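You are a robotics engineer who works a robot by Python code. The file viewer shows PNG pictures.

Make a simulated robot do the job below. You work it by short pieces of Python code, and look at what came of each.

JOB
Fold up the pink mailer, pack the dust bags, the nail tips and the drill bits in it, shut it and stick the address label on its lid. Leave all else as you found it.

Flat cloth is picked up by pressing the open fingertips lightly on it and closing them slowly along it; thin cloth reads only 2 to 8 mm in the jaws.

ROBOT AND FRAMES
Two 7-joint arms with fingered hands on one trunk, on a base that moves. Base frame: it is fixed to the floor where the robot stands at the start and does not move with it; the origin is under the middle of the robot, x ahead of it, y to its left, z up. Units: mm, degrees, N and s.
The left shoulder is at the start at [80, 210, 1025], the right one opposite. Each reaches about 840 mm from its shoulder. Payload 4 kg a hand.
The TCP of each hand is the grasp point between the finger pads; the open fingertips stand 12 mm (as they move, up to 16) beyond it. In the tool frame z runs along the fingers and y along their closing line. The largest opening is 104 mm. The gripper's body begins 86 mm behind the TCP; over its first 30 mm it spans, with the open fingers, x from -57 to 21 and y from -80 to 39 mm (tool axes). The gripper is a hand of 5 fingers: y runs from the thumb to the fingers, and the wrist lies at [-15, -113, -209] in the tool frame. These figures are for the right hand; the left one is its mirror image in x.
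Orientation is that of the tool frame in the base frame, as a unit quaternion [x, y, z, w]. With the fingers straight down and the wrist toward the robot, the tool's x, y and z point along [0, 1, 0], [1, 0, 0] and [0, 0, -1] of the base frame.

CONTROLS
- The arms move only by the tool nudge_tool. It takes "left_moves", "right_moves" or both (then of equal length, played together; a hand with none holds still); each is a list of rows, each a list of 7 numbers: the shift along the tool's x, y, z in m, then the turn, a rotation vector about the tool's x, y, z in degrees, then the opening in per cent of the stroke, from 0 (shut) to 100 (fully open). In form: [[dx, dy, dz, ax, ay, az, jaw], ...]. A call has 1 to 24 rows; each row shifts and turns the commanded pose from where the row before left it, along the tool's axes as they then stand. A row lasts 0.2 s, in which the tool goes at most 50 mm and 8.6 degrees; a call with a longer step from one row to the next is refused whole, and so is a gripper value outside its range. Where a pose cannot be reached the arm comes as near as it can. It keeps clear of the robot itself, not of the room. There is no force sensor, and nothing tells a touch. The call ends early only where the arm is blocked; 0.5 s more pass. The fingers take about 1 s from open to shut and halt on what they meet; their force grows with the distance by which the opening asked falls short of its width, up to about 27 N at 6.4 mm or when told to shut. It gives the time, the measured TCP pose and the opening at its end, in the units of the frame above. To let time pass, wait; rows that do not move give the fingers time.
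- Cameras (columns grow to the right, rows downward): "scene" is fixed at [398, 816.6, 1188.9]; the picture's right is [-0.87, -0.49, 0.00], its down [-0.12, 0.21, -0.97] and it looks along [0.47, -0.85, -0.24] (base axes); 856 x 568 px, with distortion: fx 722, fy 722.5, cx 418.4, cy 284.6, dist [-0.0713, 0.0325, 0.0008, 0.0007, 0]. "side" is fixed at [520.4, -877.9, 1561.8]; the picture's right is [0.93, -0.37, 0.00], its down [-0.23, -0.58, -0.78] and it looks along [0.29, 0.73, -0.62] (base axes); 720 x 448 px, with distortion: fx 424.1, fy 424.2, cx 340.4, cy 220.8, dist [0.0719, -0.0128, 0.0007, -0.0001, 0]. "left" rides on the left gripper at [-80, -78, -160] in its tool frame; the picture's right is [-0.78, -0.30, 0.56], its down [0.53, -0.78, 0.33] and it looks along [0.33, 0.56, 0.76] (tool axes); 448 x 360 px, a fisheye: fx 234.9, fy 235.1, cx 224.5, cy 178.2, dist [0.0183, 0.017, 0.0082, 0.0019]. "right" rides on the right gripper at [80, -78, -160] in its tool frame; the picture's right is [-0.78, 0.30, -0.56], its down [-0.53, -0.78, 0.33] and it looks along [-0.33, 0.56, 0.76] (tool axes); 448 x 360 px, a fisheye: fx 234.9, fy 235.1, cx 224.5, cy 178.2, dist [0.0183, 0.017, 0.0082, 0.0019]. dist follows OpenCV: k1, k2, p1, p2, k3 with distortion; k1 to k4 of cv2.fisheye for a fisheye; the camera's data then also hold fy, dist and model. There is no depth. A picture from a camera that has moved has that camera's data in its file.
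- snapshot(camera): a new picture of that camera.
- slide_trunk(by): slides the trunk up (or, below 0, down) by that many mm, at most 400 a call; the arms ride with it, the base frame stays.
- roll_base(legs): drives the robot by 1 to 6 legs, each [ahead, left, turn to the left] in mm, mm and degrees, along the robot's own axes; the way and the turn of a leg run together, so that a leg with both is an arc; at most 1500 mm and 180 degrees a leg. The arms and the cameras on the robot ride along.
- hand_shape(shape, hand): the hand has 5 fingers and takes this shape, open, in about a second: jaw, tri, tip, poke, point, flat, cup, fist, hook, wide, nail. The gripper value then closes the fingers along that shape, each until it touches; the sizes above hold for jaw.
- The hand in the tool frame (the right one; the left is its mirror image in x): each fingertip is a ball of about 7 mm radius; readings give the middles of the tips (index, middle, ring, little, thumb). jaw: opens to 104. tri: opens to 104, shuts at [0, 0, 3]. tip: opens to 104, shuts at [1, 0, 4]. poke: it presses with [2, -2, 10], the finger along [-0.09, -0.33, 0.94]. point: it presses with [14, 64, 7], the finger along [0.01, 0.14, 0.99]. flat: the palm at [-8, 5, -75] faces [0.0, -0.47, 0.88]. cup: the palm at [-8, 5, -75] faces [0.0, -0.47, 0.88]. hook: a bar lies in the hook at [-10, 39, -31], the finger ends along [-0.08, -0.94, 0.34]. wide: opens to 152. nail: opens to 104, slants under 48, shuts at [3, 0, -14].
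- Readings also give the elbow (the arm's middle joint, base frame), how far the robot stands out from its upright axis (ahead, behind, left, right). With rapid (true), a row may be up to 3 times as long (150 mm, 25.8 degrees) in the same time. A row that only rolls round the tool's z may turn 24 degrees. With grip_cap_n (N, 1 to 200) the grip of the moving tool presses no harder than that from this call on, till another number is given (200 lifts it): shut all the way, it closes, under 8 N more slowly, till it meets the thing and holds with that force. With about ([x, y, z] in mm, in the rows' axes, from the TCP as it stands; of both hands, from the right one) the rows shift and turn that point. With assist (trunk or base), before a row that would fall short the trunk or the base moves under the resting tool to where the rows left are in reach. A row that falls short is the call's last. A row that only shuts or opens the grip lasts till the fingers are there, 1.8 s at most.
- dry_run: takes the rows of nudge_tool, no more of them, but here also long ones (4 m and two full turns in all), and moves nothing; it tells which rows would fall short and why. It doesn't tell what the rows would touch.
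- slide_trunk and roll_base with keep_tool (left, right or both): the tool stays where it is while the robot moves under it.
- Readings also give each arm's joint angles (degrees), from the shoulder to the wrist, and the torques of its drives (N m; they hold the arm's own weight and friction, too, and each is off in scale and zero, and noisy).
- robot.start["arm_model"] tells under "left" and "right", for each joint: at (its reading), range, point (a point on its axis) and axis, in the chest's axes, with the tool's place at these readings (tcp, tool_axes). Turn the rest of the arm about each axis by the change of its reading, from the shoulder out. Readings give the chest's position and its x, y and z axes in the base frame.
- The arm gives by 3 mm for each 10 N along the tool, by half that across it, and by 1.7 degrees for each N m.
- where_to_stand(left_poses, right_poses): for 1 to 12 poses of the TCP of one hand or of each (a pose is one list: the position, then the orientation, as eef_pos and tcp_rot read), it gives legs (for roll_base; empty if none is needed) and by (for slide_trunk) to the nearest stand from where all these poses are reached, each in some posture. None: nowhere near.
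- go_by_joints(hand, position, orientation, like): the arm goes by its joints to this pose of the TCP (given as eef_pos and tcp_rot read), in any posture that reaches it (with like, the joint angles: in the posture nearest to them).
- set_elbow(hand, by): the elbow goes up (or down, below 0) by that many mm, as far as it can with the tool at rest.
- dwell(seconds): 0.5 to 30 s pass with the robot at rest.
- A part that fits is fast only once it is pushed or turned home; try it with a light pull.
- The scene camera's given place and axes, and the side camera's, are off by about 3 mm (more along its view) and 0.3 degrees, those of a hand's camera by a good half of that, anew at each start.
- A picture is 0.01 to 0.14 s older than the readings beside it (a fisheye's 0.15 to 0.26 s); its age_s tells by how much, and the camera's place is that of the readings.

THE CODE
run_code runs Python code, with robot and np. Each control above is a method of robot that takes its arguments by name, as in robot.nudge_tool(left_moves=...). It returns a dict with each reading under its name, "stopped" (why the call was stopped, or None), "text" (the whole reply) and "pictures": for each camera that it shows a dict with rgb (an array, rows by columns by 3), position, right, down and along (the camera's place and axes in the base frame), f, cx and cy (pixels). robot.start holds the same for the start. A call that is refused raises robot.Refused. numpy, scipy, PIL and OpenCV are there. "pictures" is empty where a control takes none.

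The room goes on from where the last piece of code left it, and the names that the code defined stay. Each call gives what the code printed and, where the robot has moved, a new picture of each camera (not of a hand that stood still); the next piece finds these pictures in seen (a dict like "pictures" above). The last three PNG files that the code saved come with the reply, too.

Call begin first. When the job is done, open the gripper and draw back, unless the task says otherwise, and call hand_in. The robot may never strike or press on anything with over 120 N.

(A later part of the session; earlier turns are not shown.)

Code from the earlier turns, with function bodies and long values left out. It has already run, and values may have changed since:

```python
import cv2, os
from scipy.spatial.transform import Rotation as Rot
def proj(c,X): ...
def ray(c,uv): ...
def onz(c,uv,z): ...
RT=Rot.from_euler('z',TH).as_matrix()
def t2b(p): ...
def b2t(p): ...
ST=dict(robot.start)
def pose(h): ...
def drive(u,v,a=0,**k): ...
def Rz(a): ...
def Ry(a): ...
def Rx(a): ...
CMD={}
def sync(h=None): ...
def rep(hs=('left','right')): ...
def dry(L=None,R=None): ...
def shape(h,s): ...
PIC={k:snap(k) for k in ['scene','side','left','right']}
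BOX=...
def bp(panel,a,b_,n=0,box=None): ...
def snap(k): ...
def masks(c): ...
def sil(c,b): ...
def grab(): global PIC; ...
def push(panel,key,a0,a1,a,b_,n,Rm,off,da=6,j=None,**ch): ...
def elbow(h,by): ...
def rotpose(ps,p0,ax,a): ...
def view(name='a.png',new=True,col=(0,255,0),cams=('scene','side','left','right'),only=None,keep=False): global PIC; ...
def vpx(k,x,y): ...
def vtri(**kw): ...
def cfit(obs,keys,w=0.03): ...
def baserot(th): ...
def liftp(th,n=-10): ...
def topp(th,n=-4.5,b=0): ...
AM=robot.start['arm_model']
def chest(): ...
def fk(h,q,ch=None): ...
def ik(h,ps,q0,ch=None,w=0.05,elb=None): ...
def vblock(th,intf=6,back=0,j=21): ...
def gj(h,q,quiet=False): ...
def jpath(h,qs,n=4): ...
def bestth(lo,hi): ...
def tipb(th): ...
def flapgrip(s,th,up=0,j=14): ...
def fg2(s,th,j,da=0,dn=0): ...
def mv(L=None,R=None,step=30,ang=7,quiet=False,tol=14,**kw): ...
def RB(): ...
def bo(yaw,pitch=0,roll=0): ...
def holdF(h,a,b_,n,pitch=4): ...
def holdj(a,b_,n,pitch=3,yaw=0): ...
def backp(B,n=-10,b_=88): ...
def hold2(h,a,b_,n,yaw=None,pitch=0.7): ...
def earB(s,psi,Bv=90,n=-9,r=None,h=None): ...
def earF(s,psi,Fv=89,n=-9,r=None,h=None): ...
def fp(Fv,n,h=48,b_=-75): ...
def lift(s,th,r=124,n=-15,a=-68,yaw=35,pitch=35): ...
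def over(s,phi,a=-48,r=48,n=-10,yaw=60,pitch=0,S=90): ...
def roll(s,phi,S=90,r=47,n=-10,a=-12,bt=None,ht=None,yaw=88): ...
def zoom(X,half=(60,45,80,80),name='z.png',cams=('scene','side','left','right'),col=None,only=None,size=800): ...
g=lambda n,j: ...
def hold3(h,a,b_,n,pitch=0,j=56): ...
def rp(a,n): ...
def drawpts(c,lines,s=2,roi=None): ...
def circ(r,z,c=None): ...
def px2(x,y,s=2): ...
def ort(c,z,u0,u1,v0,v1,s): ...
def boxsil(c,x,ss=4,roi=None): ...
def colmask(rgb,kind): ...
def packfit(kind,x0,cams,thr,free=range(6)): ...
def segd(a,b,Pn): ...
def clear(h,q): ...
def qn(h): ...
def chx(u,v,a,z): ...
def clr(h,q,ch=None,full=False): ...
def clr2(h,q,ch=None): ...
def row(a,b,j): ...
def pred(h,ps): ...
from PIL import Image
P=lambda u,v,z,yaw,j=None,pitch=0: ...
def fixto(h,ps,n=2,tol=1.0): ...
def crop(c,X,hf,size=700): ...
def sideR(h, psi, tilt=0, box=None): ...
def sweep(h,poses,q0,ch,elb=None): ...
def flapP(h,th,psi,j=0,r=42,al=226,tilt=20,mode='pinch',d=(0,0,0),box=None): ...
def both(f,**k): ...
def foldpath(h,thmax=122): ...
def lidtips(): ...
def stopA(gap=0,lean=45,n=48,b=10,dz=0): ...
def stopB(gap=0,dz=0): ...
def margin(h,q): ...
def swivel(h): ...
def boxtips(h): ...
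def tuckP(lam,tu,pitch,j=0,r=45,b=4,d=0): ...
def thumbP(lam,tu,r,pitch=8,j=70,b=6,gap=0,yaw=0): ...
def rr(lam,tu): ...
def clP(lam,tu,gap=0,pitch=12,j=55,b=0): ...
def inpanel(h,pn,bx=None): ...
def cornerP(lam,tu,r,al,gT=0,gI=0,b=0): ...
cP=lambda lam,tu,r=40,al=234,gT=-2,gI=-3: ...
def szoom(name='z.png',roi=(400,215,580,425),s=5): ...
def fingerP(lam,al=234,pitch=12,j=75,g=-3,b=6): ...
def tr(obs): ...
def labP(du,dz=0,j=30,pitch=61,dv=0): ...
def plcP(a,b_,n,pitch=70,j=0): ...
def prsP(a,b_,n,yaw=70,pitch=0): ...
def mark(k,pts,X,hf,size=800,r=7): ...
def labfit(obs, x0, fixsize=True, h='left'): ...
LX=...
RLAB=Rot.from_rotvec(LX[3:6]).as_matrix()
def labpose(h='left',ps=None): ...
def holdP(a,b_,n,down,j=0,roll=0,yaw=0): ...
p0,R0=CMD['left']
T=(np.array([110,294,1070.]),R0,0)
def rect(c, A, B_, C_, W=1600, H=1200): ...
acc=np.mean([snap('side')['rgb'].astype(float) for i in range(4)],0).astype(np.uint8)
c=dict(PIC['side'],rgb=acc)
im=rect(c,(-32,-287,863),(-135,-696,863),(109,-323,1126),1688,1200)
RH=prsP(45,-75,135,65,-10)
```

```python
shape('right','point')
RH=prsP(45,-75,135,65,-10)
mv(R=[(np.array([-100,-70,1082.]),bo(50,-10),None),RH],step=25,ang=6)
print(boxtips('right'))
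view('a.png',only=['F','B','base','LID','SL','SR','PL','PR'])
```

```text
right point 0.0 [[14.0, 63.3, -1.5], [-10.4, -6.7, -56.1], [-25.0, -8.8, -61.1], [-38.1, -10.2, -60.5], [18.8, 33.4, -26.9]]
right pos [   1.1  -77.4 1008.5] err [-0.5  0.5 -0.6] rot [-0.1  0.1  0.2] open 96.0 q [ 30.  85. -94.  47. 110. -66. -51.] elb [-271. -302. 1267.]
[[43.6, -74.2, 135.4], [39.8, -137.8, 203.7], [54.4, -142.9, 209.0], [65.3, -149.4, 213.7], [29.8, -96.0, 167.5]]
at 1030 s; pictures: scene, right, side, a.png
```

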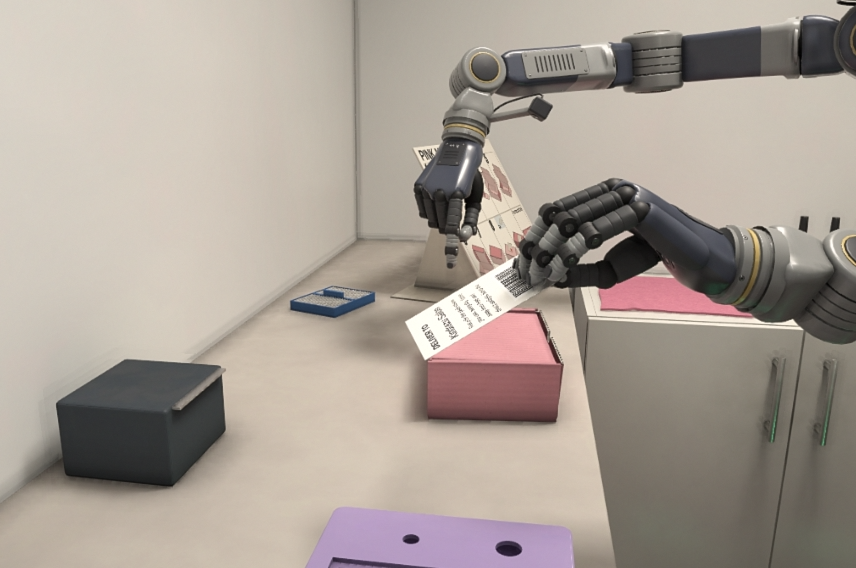

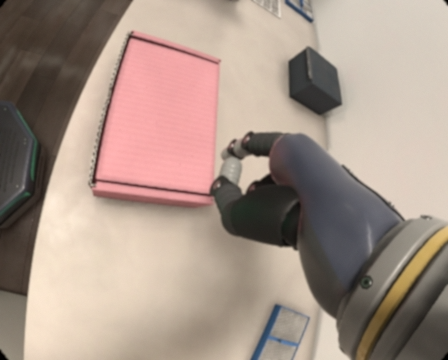

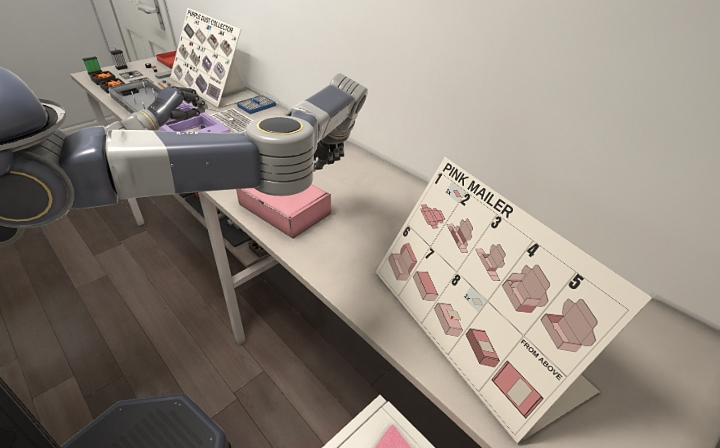

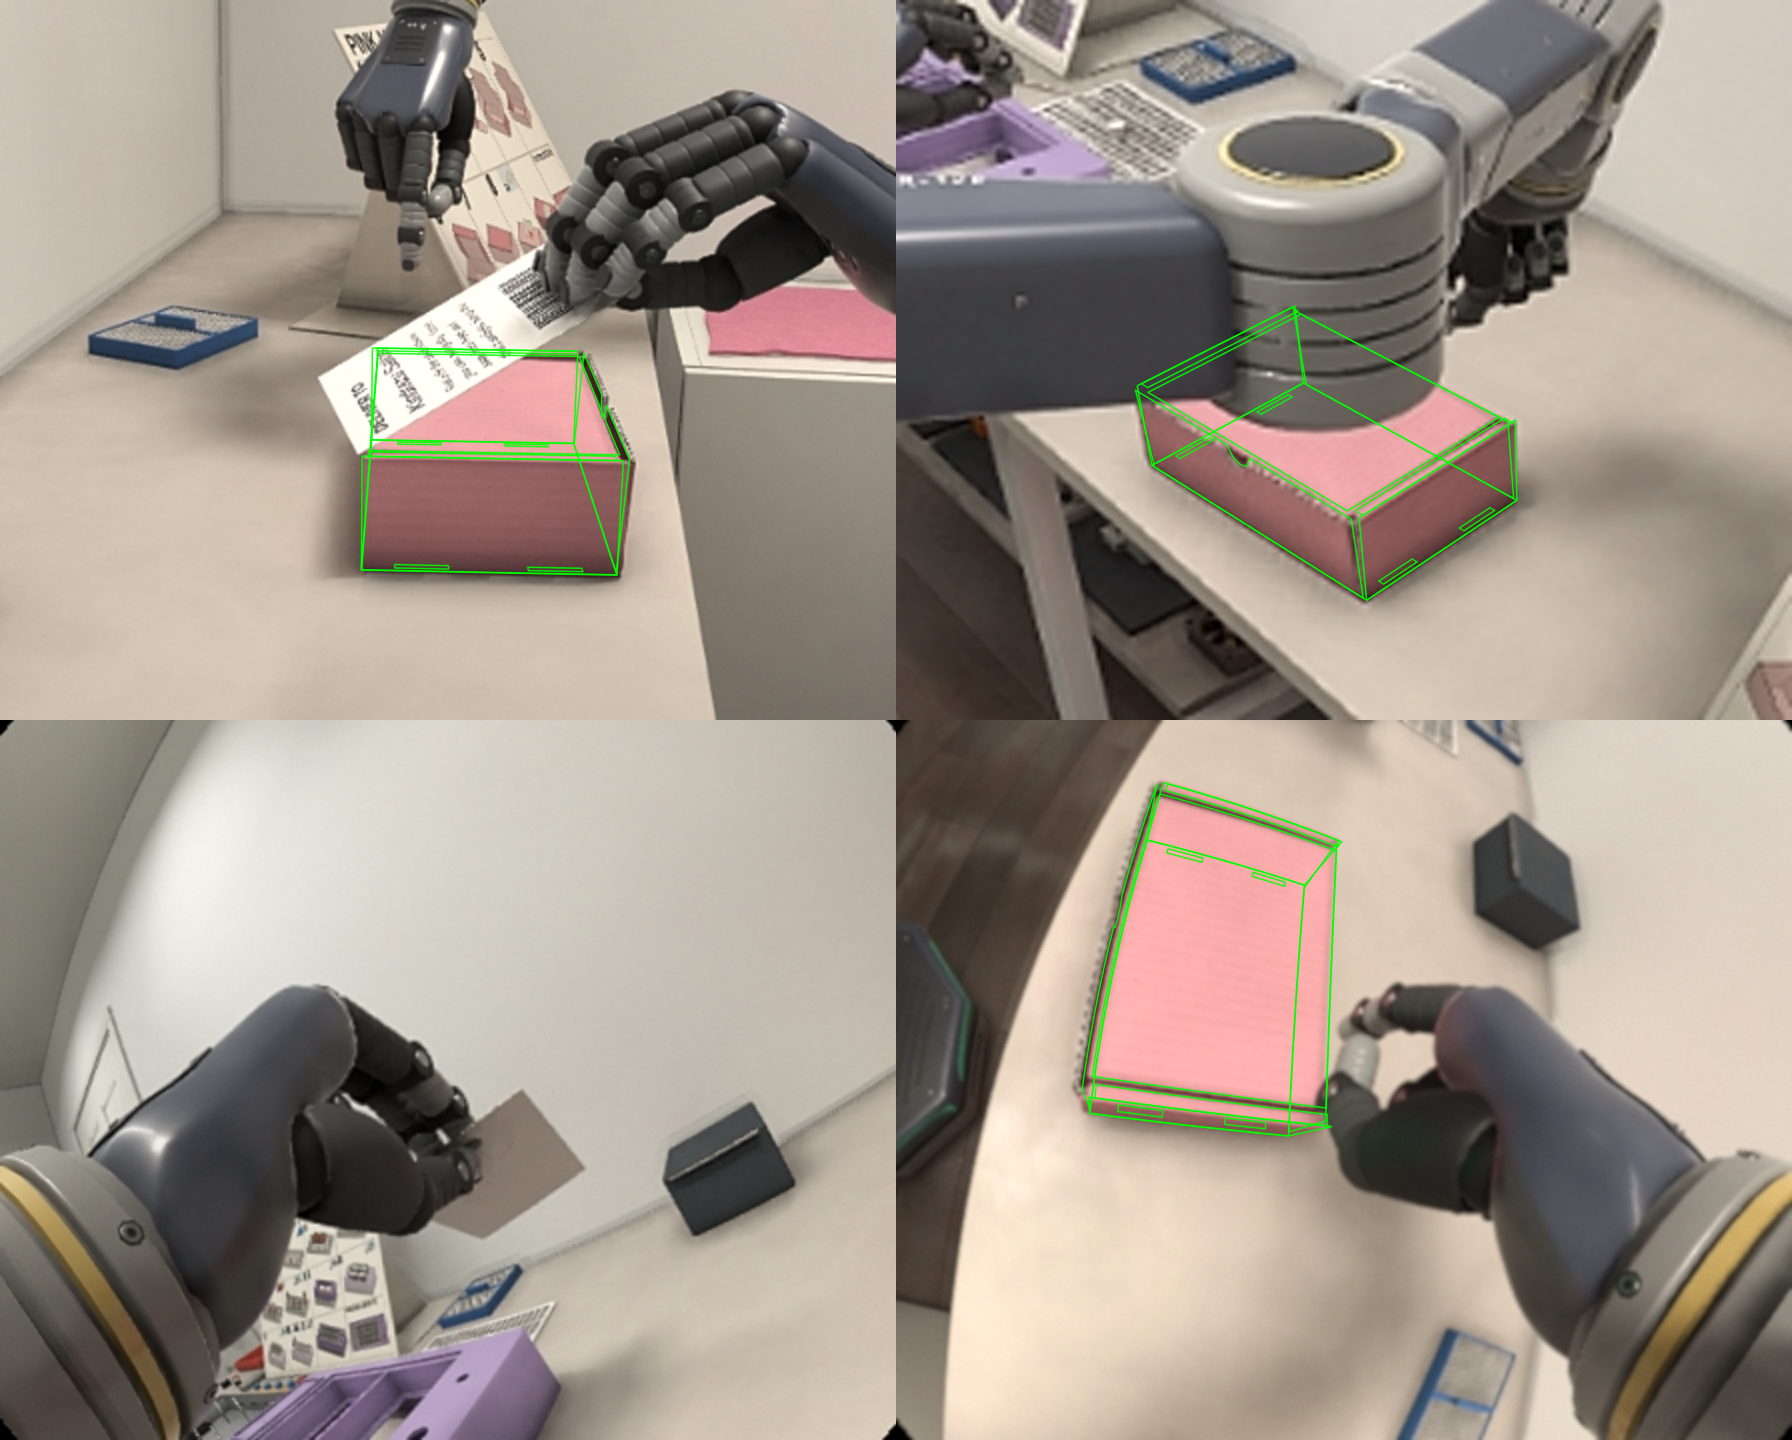

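```python
print(ST['left_fingertips'],ST['left_opening'])
LX1=LX.copy()
LX=labfit([('scene','fl',357,454),('scene','fr',318,377),('left','nr',523,1090),('left','fr',585,1168),('left','fl',477,1238)],LX)
RLAB=Rot.from_rotvec(LX[3:6]).as_matrix()
H1=holdP(45,-19.5,110,26)
print(H1[0],H1[1].round(2))
dry(L=[(np.array([-94,200,1050.]),CMD['left'][1],0),H1,holdP(56,-19.5,67,22),holdP(56,-19.5,67,16)])
```

```text
[[-6.5, 7.3, 2.6], [10.9, 5.5, 2.9], [28.1, 2.9, -0.2], [43.1, 5.1, -12.0], [-0.7, -4.0, 1.7]] 1.2
[ 0.3 -1.5 -0.6 -0.8 -0.   0.7  0.2  1.3  1.   2.1  0.7  1.1 -1.3]
{'nl': array([-117.4,  382.9, 1075.5]), 'nr': array([ -89.7,  309.9, 1080.8]), 'fl': array([ -20.4,  415.7, 1020.2]), 'fr': array([   7.3,  342.7, 1025.5])}
x [  1.4   3.9 -12.6  -1.4  -1.   -1.2 116.3  78.2] yaw 18.7 down 28.4 left side up -3.9
pinch in label [[13.9, -10.5, 2.2], [16.7, 6.8, 3.2], [16.1, 24.5, 3.2], [6.4, 40.5, 7.6], [14.1, -2.9, -8.0]]
[ -91.8   25.9 1014.3] [[ 0.1  0.4  0.9]
 [ 1.  -0.1 -0. ]
 [ 0.1  0.9 -0.4]]
every row is in reach
left fingertips at the last pose, as now bent (base frame): [[701.0, 5.0, 960.0], [696.0, 22.0, 960.0], [687.0, 37.0, 961.0], [673.0, 48.0, 968.0], [696.0, 11.0, 951.0]]
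at 1030 s; pictures: scene, side
```

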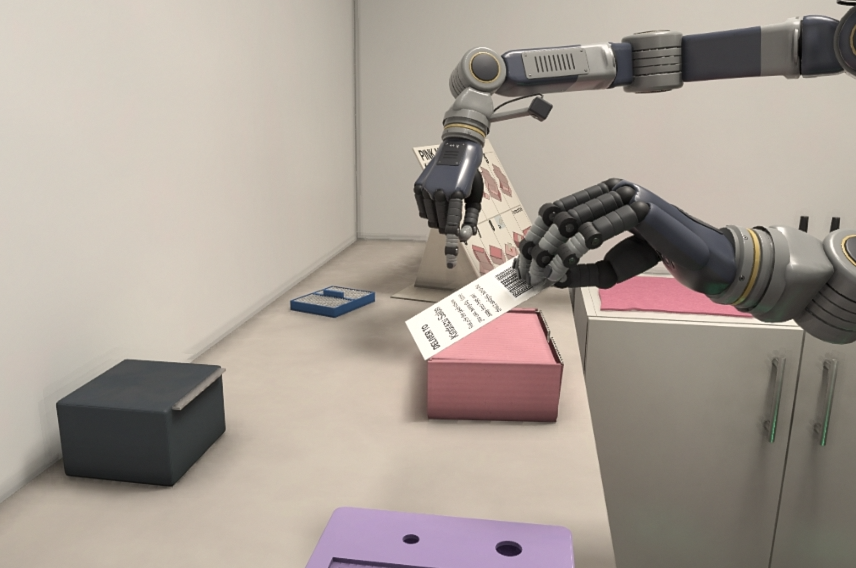

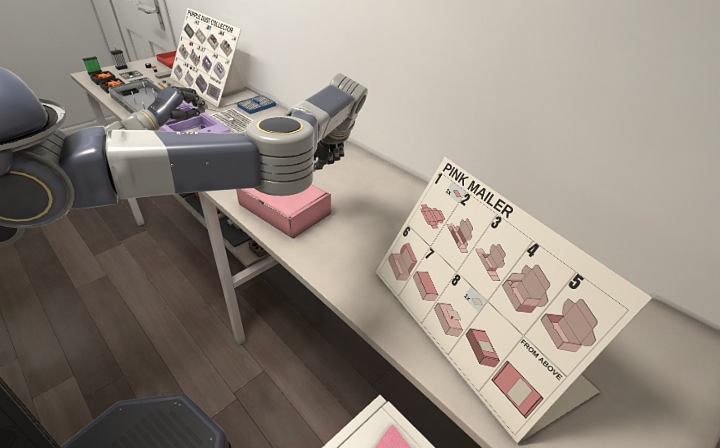

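```python
mv(L=[(np.array([-94,200,1050.]),CMD['left'][1],0),H1],step=16,ang=3)
print(ST['left_fingertips'],ST['left_opening'])
def labov(k,X,hf,size=800,extra=()):
    o,R=labpose(); L_,W_=LX[6:8]
    pts=[(o+R@np.array(v),0.6) for v in([0,W_/2,0],[0,-W_/2,0],[L_,W_/2,0],[L_,-W_/2,0])]+list(extra)
    return mark(k,pts,X,hf,size)
grab(); XC=bp('base',0,-19.5,95); zoom(XC,half=(100,66,100,130),name='z.png',col=None)
```

```text
left pos [ -93.8   26.6 1014.8] err [-1.9  0.7  0.5] rot [-0.1  0.  -0.1] open 0.3 q [  8.  18. -65.  79. -94. -43. 103.] elb [-536.  283.  999.]
[[-4.6, 6.1, 3.3], [10.9, 5.5, 2.9], [28.2, 3.2, 0.1], [42.8, 5.0, -12.0], [-0.4, -3.5, 2.2]] 0.3
at 1035 s; pictures: scene, left, side, z.png
```

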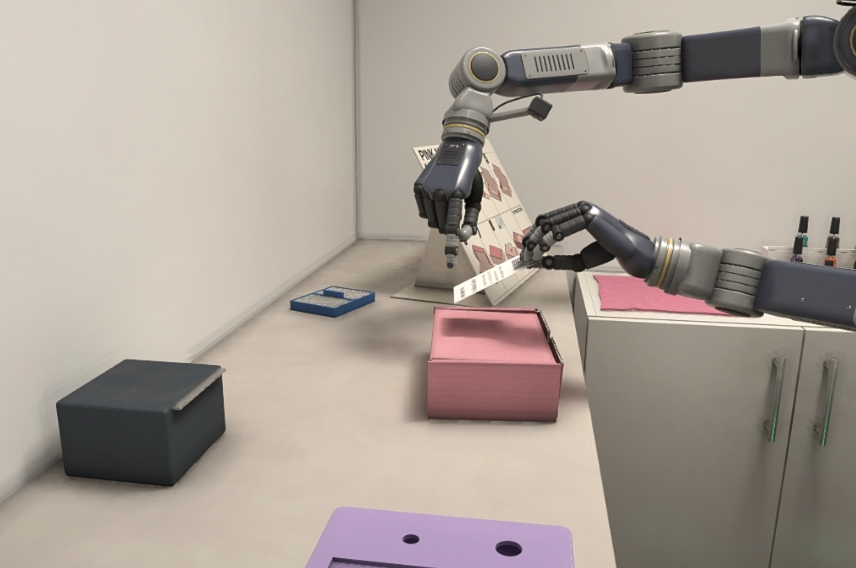

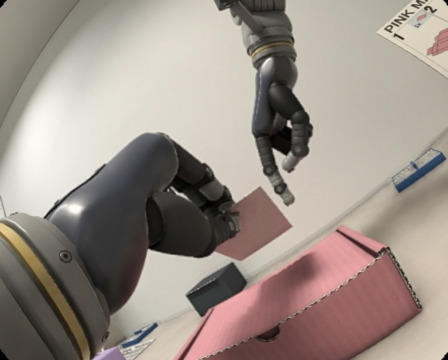

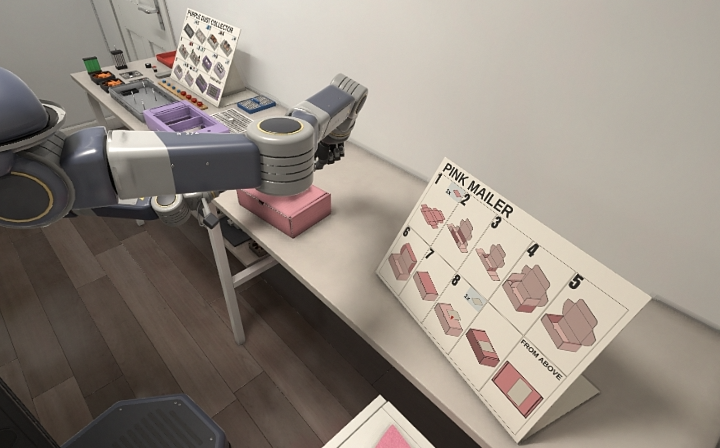

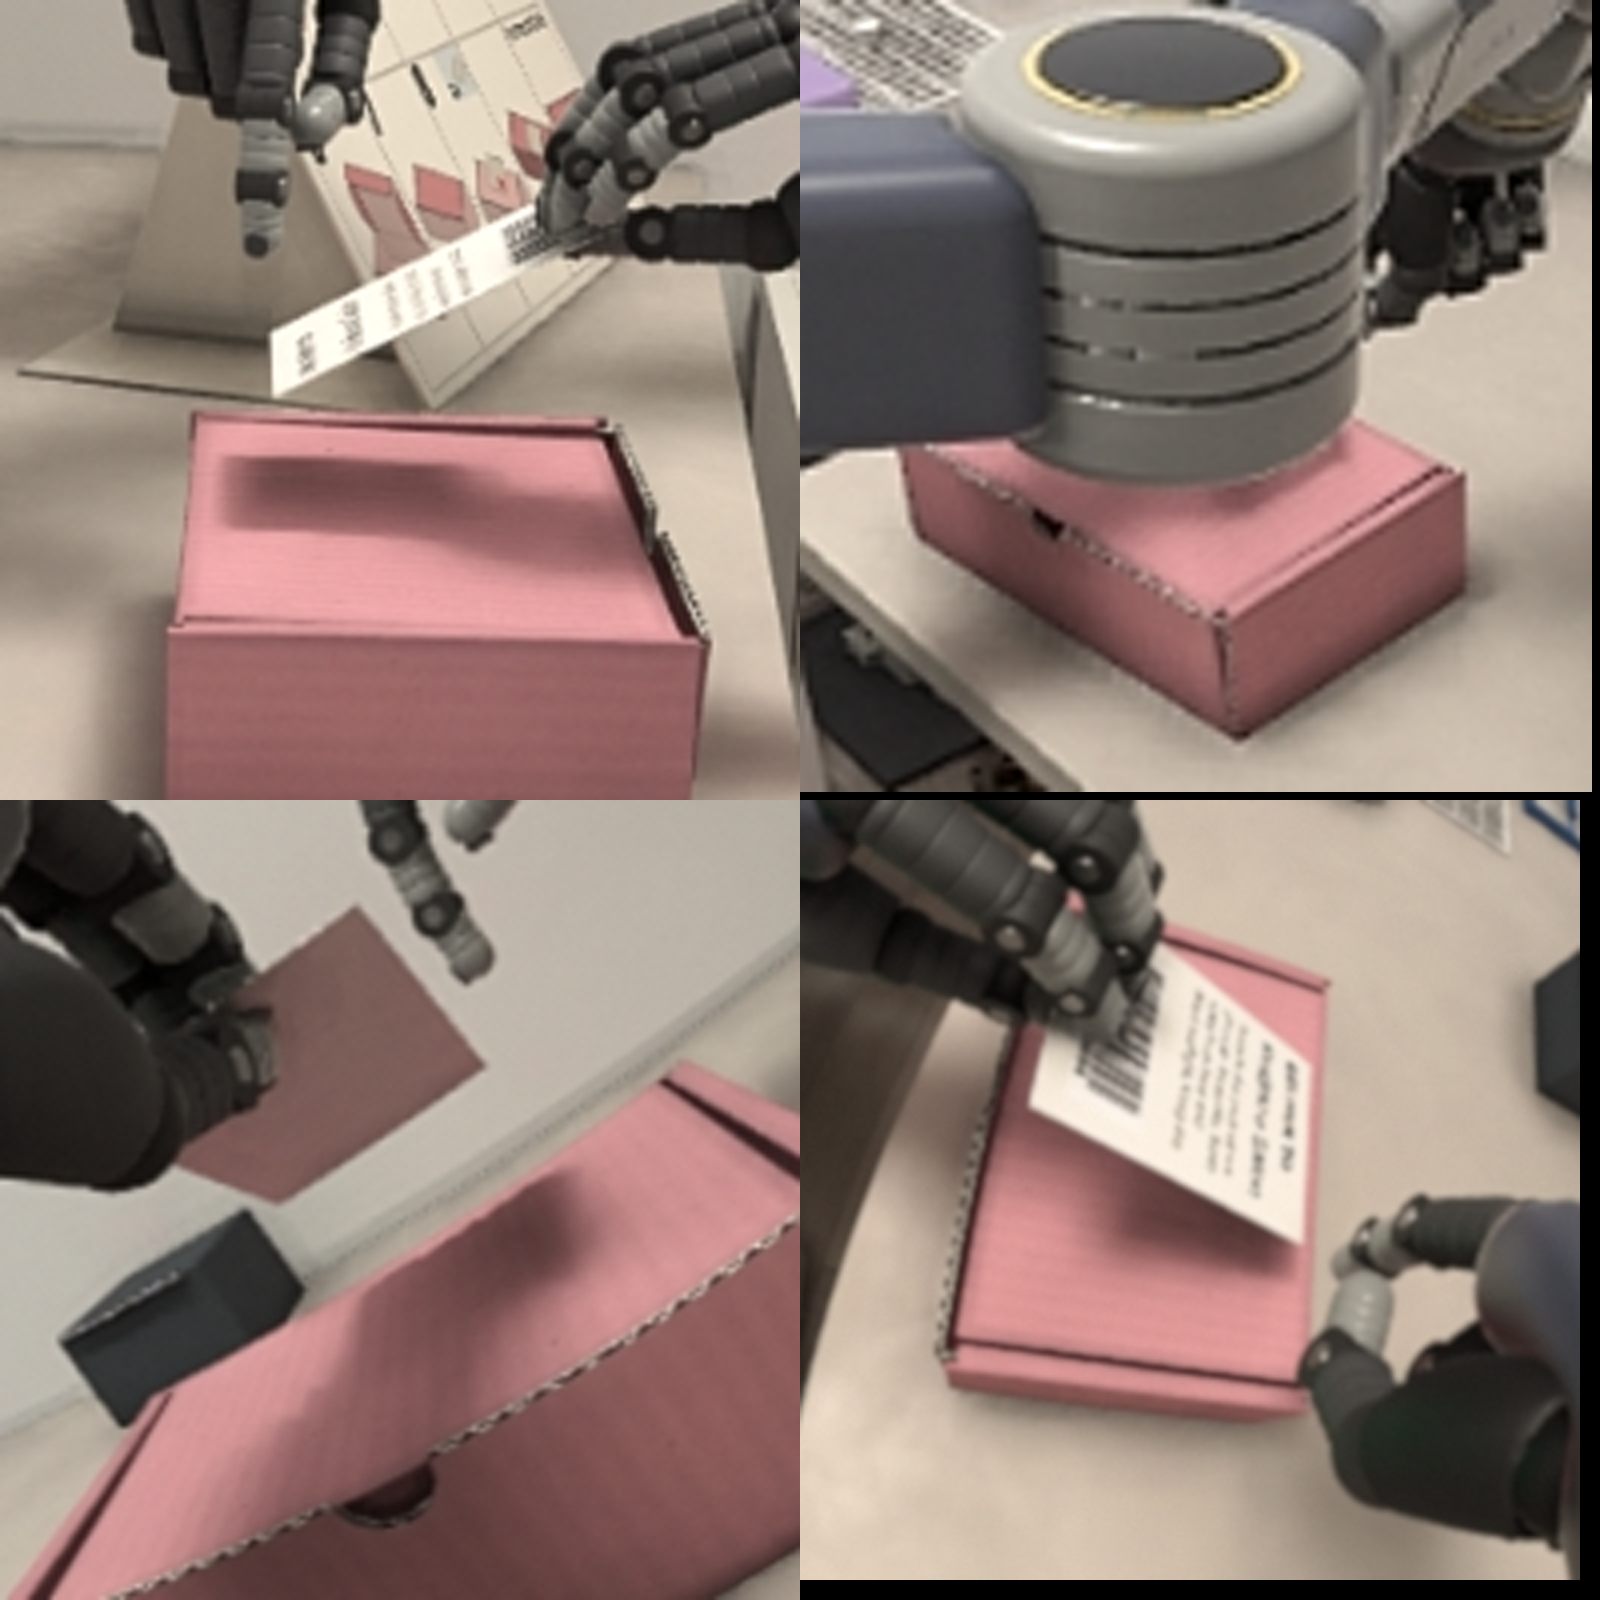

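```python
LX=labfit([('scene','fl',275,397),('scene','fr',271,332),('left','nr',357,903),('left','fr',487,1067),('left','fl',277,1203),('right','nr',1029,1105),('right','fr',1301,1245),('right','fl',1311,1067)],LX)
RLAB=Rot.from_rotvec(LX[3:6]).as_matrix()
inb=lambda X:((np.array(X)-bp('base',0,0,0))@RB()).round(1)
def labbox():
    o,R=labpose(); L_,W_=LX[6:8]
    return {k:inb(o+R@np.array(v)).tolist() for k,v in dict(nl=[0,W_/2,0],nr=[0,-W_/2,0],fl=[L_,W_/2,0],fr=[L_,-W_/2,0]).items()}
print(labbox())
for nm,obs in dict(labfr=[('scene',271,332),('left',487,1067),('right',1301,1245)],labfl=[('scene',275,397),('left',277,1203),('right',1311,1067)],lidFR=[('scene',601,440),('right',957,1337)],lidBR=[('scene',197,420),('left',662,1081)],lidBL=[('scene',180,620),('right',1326,990)],wallFR=[('scene',612,424),('right',938,1358),('side',1222,615)]).items():
    X,e=tr(obs); print(nm,inb(X),e)
def onn(k,x,y,n): return inb(b2t(onz(PIC[k],vpx(k,x,y),BOX['z']+n)))
print('scene lid',onn('scene',601,440,62),onn('scene',197,420,67),onn('scene',180,620,67),onn('scene',684,636,62))
print('right lid',onn('right',957,1337,62),onn('right',1305,1378,67),onn('right',1326,990,67),onn('right',1310,1250,67),onn('right',1000,1130,62))
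```

```text
[ 0.1 -0.8  0.6  0.1  0.7  0.1  0.5  0.1  0.7  1.1 -0.1 -0.6  0.9 -0.3  0.2 -0.3 -0.2 -0.  -0.6]
{'nl': array([-107.7,   64.8, 1022.8]), 'nr': array([ -99. ,  -10.7, 1022.7]), 'fl': array([ -6.5,  76.6, 970.3]), 'fr': array([  2.2,   1.1, 970.2])}
x [  0.2   3.1 -12.1  -1.4  -1.   -1.2 114.6  76. ] yaw 6.6 down 27.2 left side up 0.1
pinch in label [[14.4, -7.4, 2.7], [16.2, 7.9, 4.5], [16.0, 25.5, 4.8], [6.0, 41.3, 8.5], [14.4, -1.8, -6.2]]
{'nl': [-61.5, 18.3, 160.5], 'nr': [-61.4, -57.7, 160.3], 'fl': [40.4, 18.7, 108.0], 'fr': [40.6, -57.3, 107.8]}
labfr [ 41.2 -57.3 107.9] [0.2, 0.6, 1.5]
labfl [ 40.5  19.  107.4] [0.3, 2.1, 0.3]
lidFR [-71.2 -97.7  61.9] [0.0, 0.1]
lidBR [ 65.7 -99.8  66.4] [0.1, 1.0]
lidBL [ 66.2 102.6  66.5] [0.0, 0.2]
wallFR [ -75.7 -106.5   65.4] [0.2, 1.0, 3.1]
scene lid [-71.2 -97.5  62. ] [ 65.7 -96.8  67. ] [ 66.1 103.9  67. ] [-71.8  95.7  62. ]
right lid [-71.2 -97.6  62. ] [ 63.6 -96.7  67. ] [ 66.2 102.3  67. ] [ 63.7 -41.8  67. ] [-69.6 -15.9  62. ]
at 1035 s; pictures: none, as the robot has not moved
```

```python
sync('left')
A1=holdP(54,-19.5,88,21); A2=holdP(54,-19.5,72,19)
dry(L=[A1,A2,holdP(54,-19.5,65,17)])
mv(L=[A1,A2],step=6,ang=1.5)
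mv(R=prsP(49,-24,100,65,-10),step=15)
print(ST['left_fingertips'],ST['left_opening'],labbox(),boxtips('left'),boxtips('right'))
grab(); XC=bp('base',-10,-19.5,85); zoom(XC,half=(80,66,100,100),name='z.png',col=None)
```

```text
every row is in reach
left fingertips at the last pose, as now bent (base frame): [[702.0, 10.0, 960.0], [697.0, 24.0, 960.0], [689.0, 39.0, 961.0], [674.0, 50.0, 967.0], [697.0, 13.0, 951.0]]
left pos [-83.4  28.6 965.7] err [2.4 0.9 0.5] rot [0.4 0.1 0.3] open 0.3 q [   4.   23.  -71.   60. -109.  -57.  126.] elb [-508.  280. 1008.]
right pos [ -0.1 -25.5 974.7] err [0.1 1.2 0.6] rot [-0.1  0.1  0.2] open 96.0 q [ 24.  82. -94.  44. 106. -62. -48.] elb [-260. -267. 1244.]
[[-5.3, 5.8, 3.1], [11.1, 5.2, 4.2], [28.2, 3.2, 0.1], [42.8, 5.0, -12.0], [-0.4, -3.5, 2.2]] 0.0 {'nl': [-52.2, 19.2, 110.5], 'nr': [-52.0, -56.8, 110.0], 'fl': [56.2, 19.7, 73.2], 'fr': [56.4, -56.3, 72.7]} [[-38.0, -26.8, 107.8], [-34.2, -10.9, 108.6], [-35.5, 6.7, 109.8], [-43.8, 22.5, 116.6], [-40.5, -20.5, 99.7]] [[48.3, -22.6, 101.6], [44.5, -86.2, 169.9], [59.1, -91.2, 175.2], [70.0, -97.8, 179.9], [34.5, -44.3, 133.7]]
at 1040 s; pictures: scene, right, left, side, z.png
```

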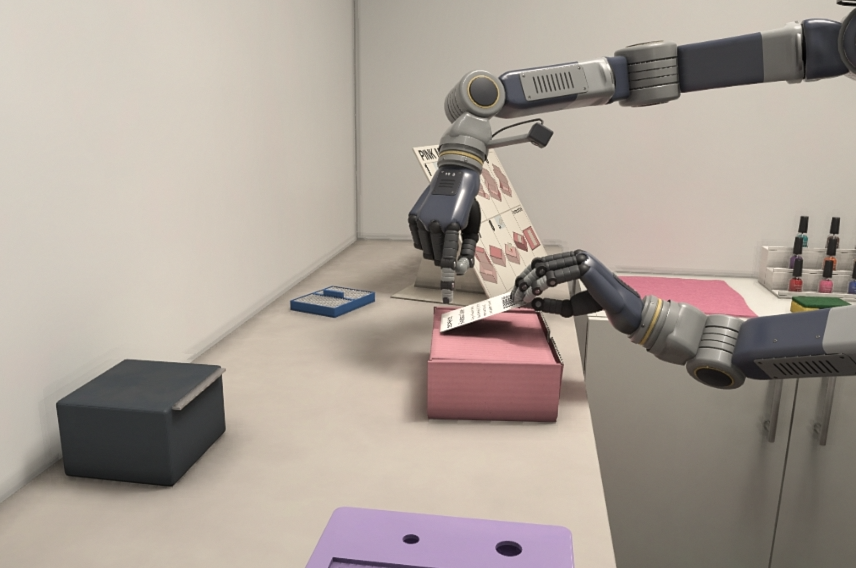

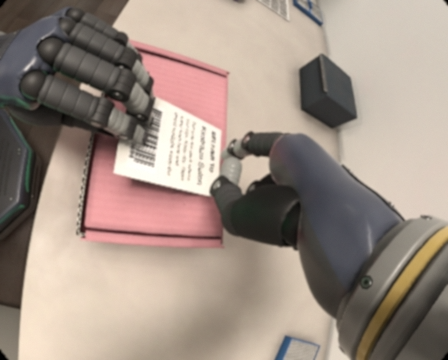

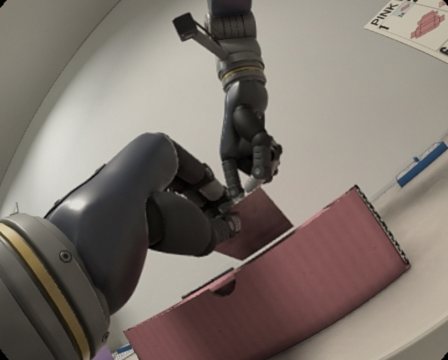

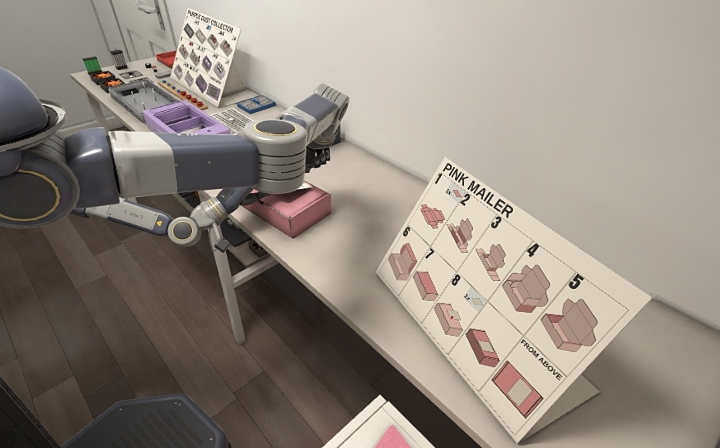

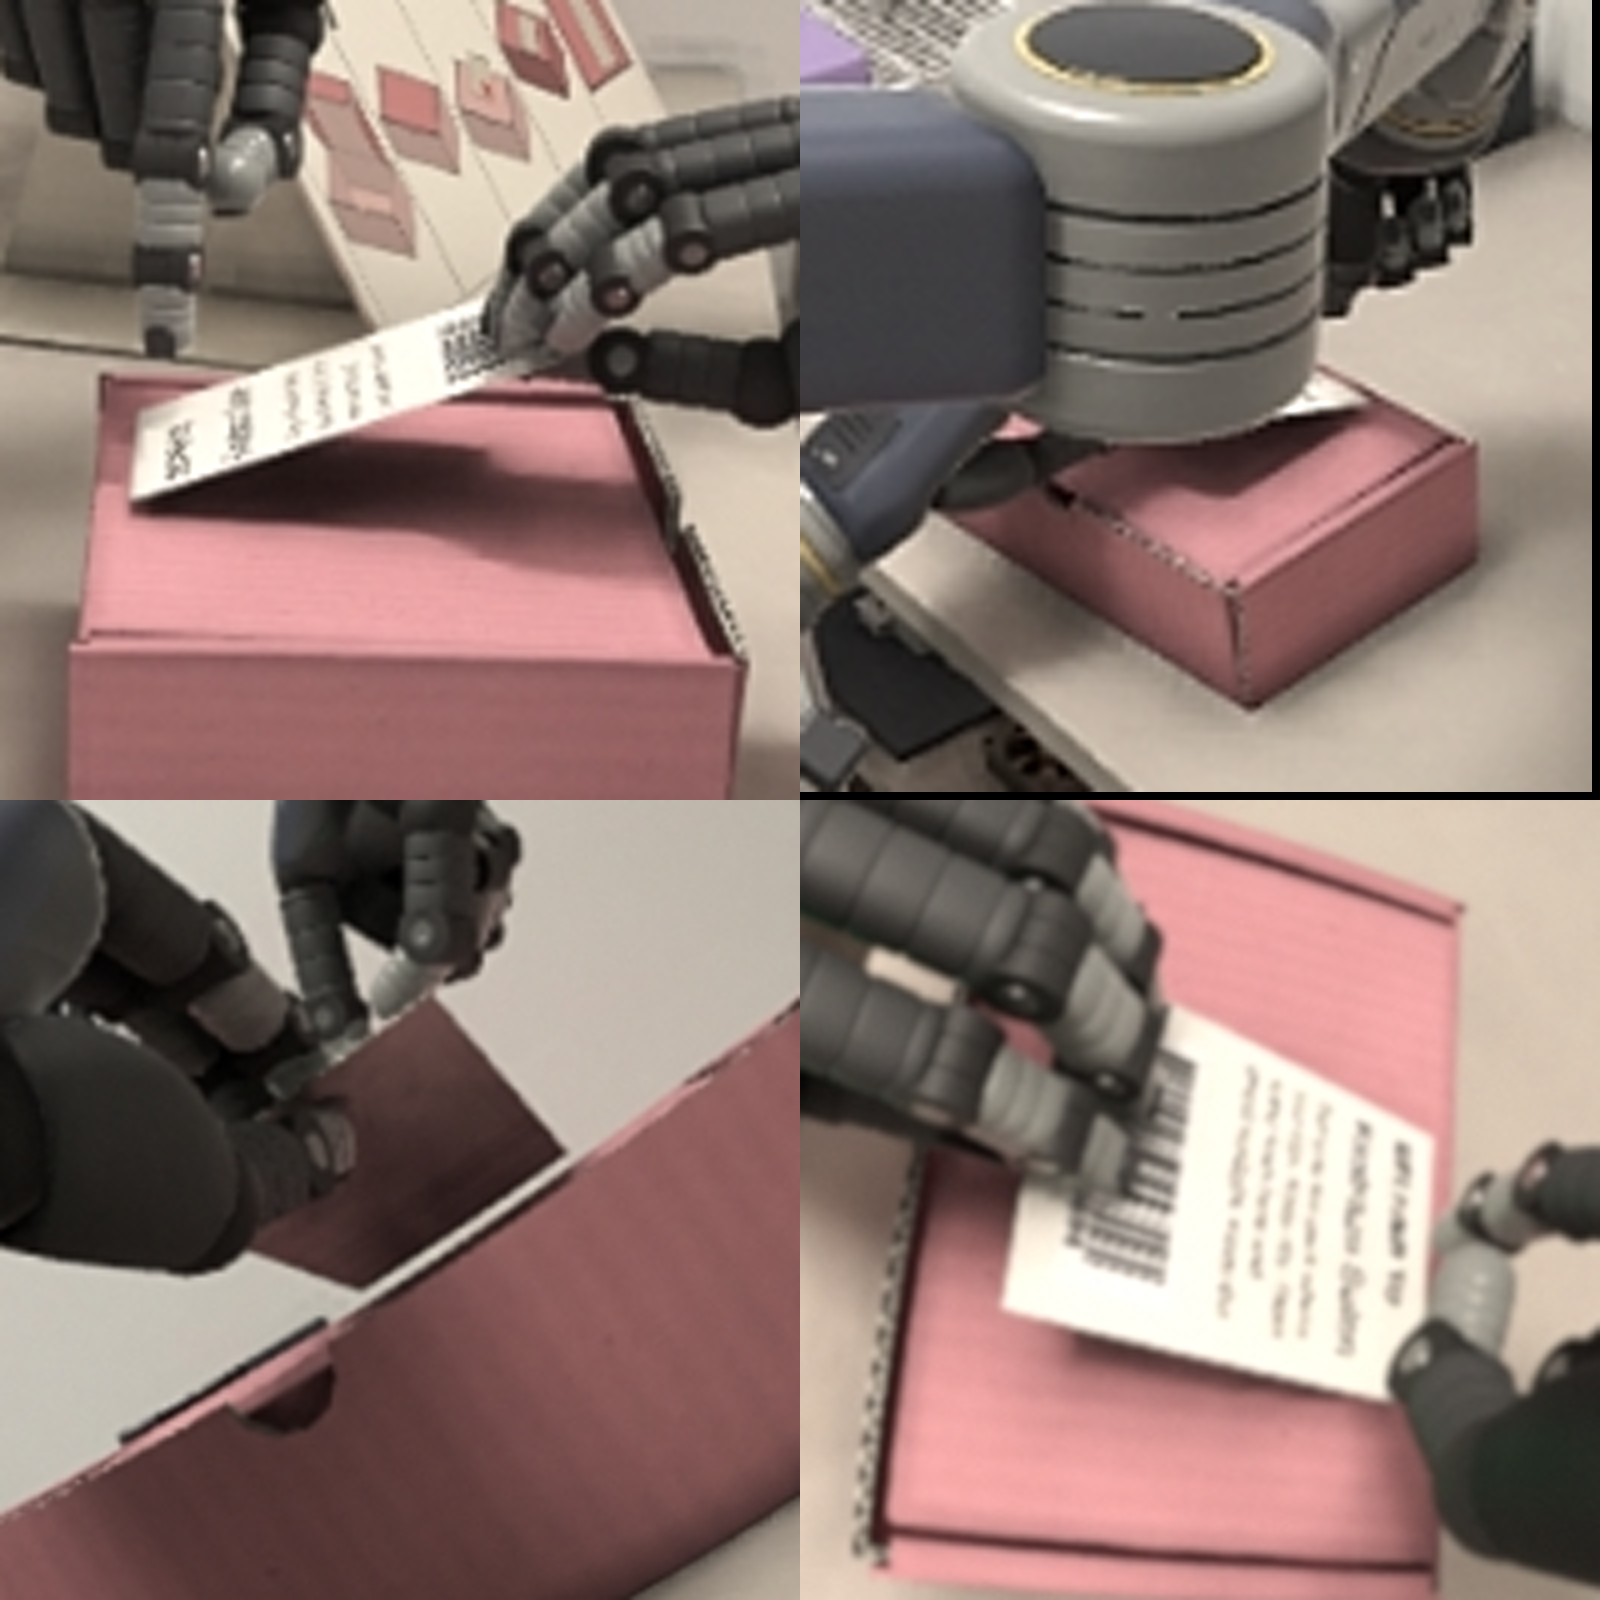

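```python
LX=labfit([('scene','fl',131,501),('scene','fr',137,412),('left','nr',432,998),('left','fr',568,1153),('left','fl',359,1289),('right','nr',1001,1308),('right','fl',1433,1138),('side','fr',1366,403)],LX)
RLAB=Rot.from_rotvec(LX[3:6]).as_matrix(); print(labbox())
def onb(k,x,y,b_):
    c=PIC[k]; o=(b2t(c['position'])-bp('base',0,0,0))@RB(); d=ray(c,vpx(k,x,y))[0]@RT@RB(); return (o+d*(b_-o[1])/d[1]).round(1)
print('thumb',onb('scene',620,395,-20),onb('scene',690,402,-20),onb('scene',765,427,-20),onb('scene',550,380,-20))
print('finger',onb('scene',165,357,-22.6))
print('lid back edge',onn('right',1458,1000,67),onn('right',1437,1570,67),onn('scene',95,520,67),'front',onn('right',886,1525,62),onn('scene',660,520,62))
```

```text
[ 0.5 -1.1  0.7 -0.8  1.2 -0.4  0.5  0.9  1.   1.7  0.  -1.1  0.9 -0.4  0.3 -1.3  0.2 -0.2 -0.5]
{'nl': array([-98.8,  68. , 972.3]), 'nr': array([-91.1,  -7.1, 972.3]), 'fl': array([  9.7,  79.1, 934.7]), 'fr': array([ 17.4,   4. , 934.8])}
x [  1.6   2.4 -12.8  -1.4  -1.   -1.2 115.4  75.5] yaw 5.8 down 19.0 left side up -0.0
pinch in label [[14.7, -9.4, 2.8], [17.9, 6.6, 4.8], [16.1, 24.2, 5.4], [5.9, 39.8, 9.1], [14.9, -3.1, -5.7]]
{'nl': [-52.4, 20.5, 109.9], 'nr': [-53.1, -55.0, 110.0], 'fl': [56.7, 19.4, 72.4], 'fr': [56.0, -56.2, 72.4]}
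thumb [-63.3 -20.   88.2] [-80.7 -20.   86.6] [-99.6 -20.   80.5] [-45.8 -20.   91.7]
finger [ 49.8 -22.6  95.4]
lid back edge [65.8 71.8 67. ] [ 63.5 -99.4  67. ] [65.9 22.3 67. ] front [-72.7 -97.1  62. ] [-72.   -0.7  62. ]
at 1040 s; pictures: none, as the robot has not moved
```

```python
p0,R0=CMD['left']
mv(L=[(p0+RB()@[-2.3,-1.1,-4],R0,0),(p0+RB()@[-2.3,-1.1,-6],R0,0),(p0+RB()@[-3.9,-1.1,-11],R0,0)],step=2.5)
p1,R1=CMD['right']
mv(R=[(p1+RB()@[-1.5,3,-21],R1,None)],step=7)
print(ST['left_fingertips'],ST['left_opening'],labbox(),boxtips('left'),boxtips('right'))
grab(); XC=bp('base',-10,-19.5,85); zoom(XC,half=(80,66,100,100),name='z.png',col=None)
```

```text
left pos [-87.   26.2 955.4] err [2.5 0.1 1.2] rot [ 0.3 -0.   0.1] open 0.0 q [   2.   23.  -71.   58. -109.  -59.  127.] elb [-505.  281. 1009.]
right pos [ -2.8 -22.3 952.8] err [-0.8  1.6 -0.3] rot [-0.1  0.1  0.2] open 96.0 q [ 23.  80. -95.  43. 107. -60. -49.] elb [-261. -266. 1235.]
[[-6.9, 5.8, 4.7], [10.2, 5.2, 4.3], [28.2, 3.2, 0.1], [43.5, 2.8, -12.4], [-1.3, -4.7, 2.5]] 0.0 {'nl': [-56.0, 18.4, 99.3], 'nr': [-56.7, -57.1, 99.4], 'fl': [53.1, 17.3, 61.8], 'fr': [52.4, -58.2, 61.9]} [[-40.4, -30.7, 96.5], [-37.9, -13.9, 97.9], [-39.2, 4.6, 99.1], [-48.3, 21.4, 104.1], [-44.3, -23.3, 87.8]] [[45.9, -19.0, 79.7], [42.1, -82.6, 148.0], [56.7, -87.7, 153.3], [67.6, -94.3, 158.0], [32.1, -40.8, 111.8]]
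at 1043 s; pictures: scene, right, left, side, z.png
```

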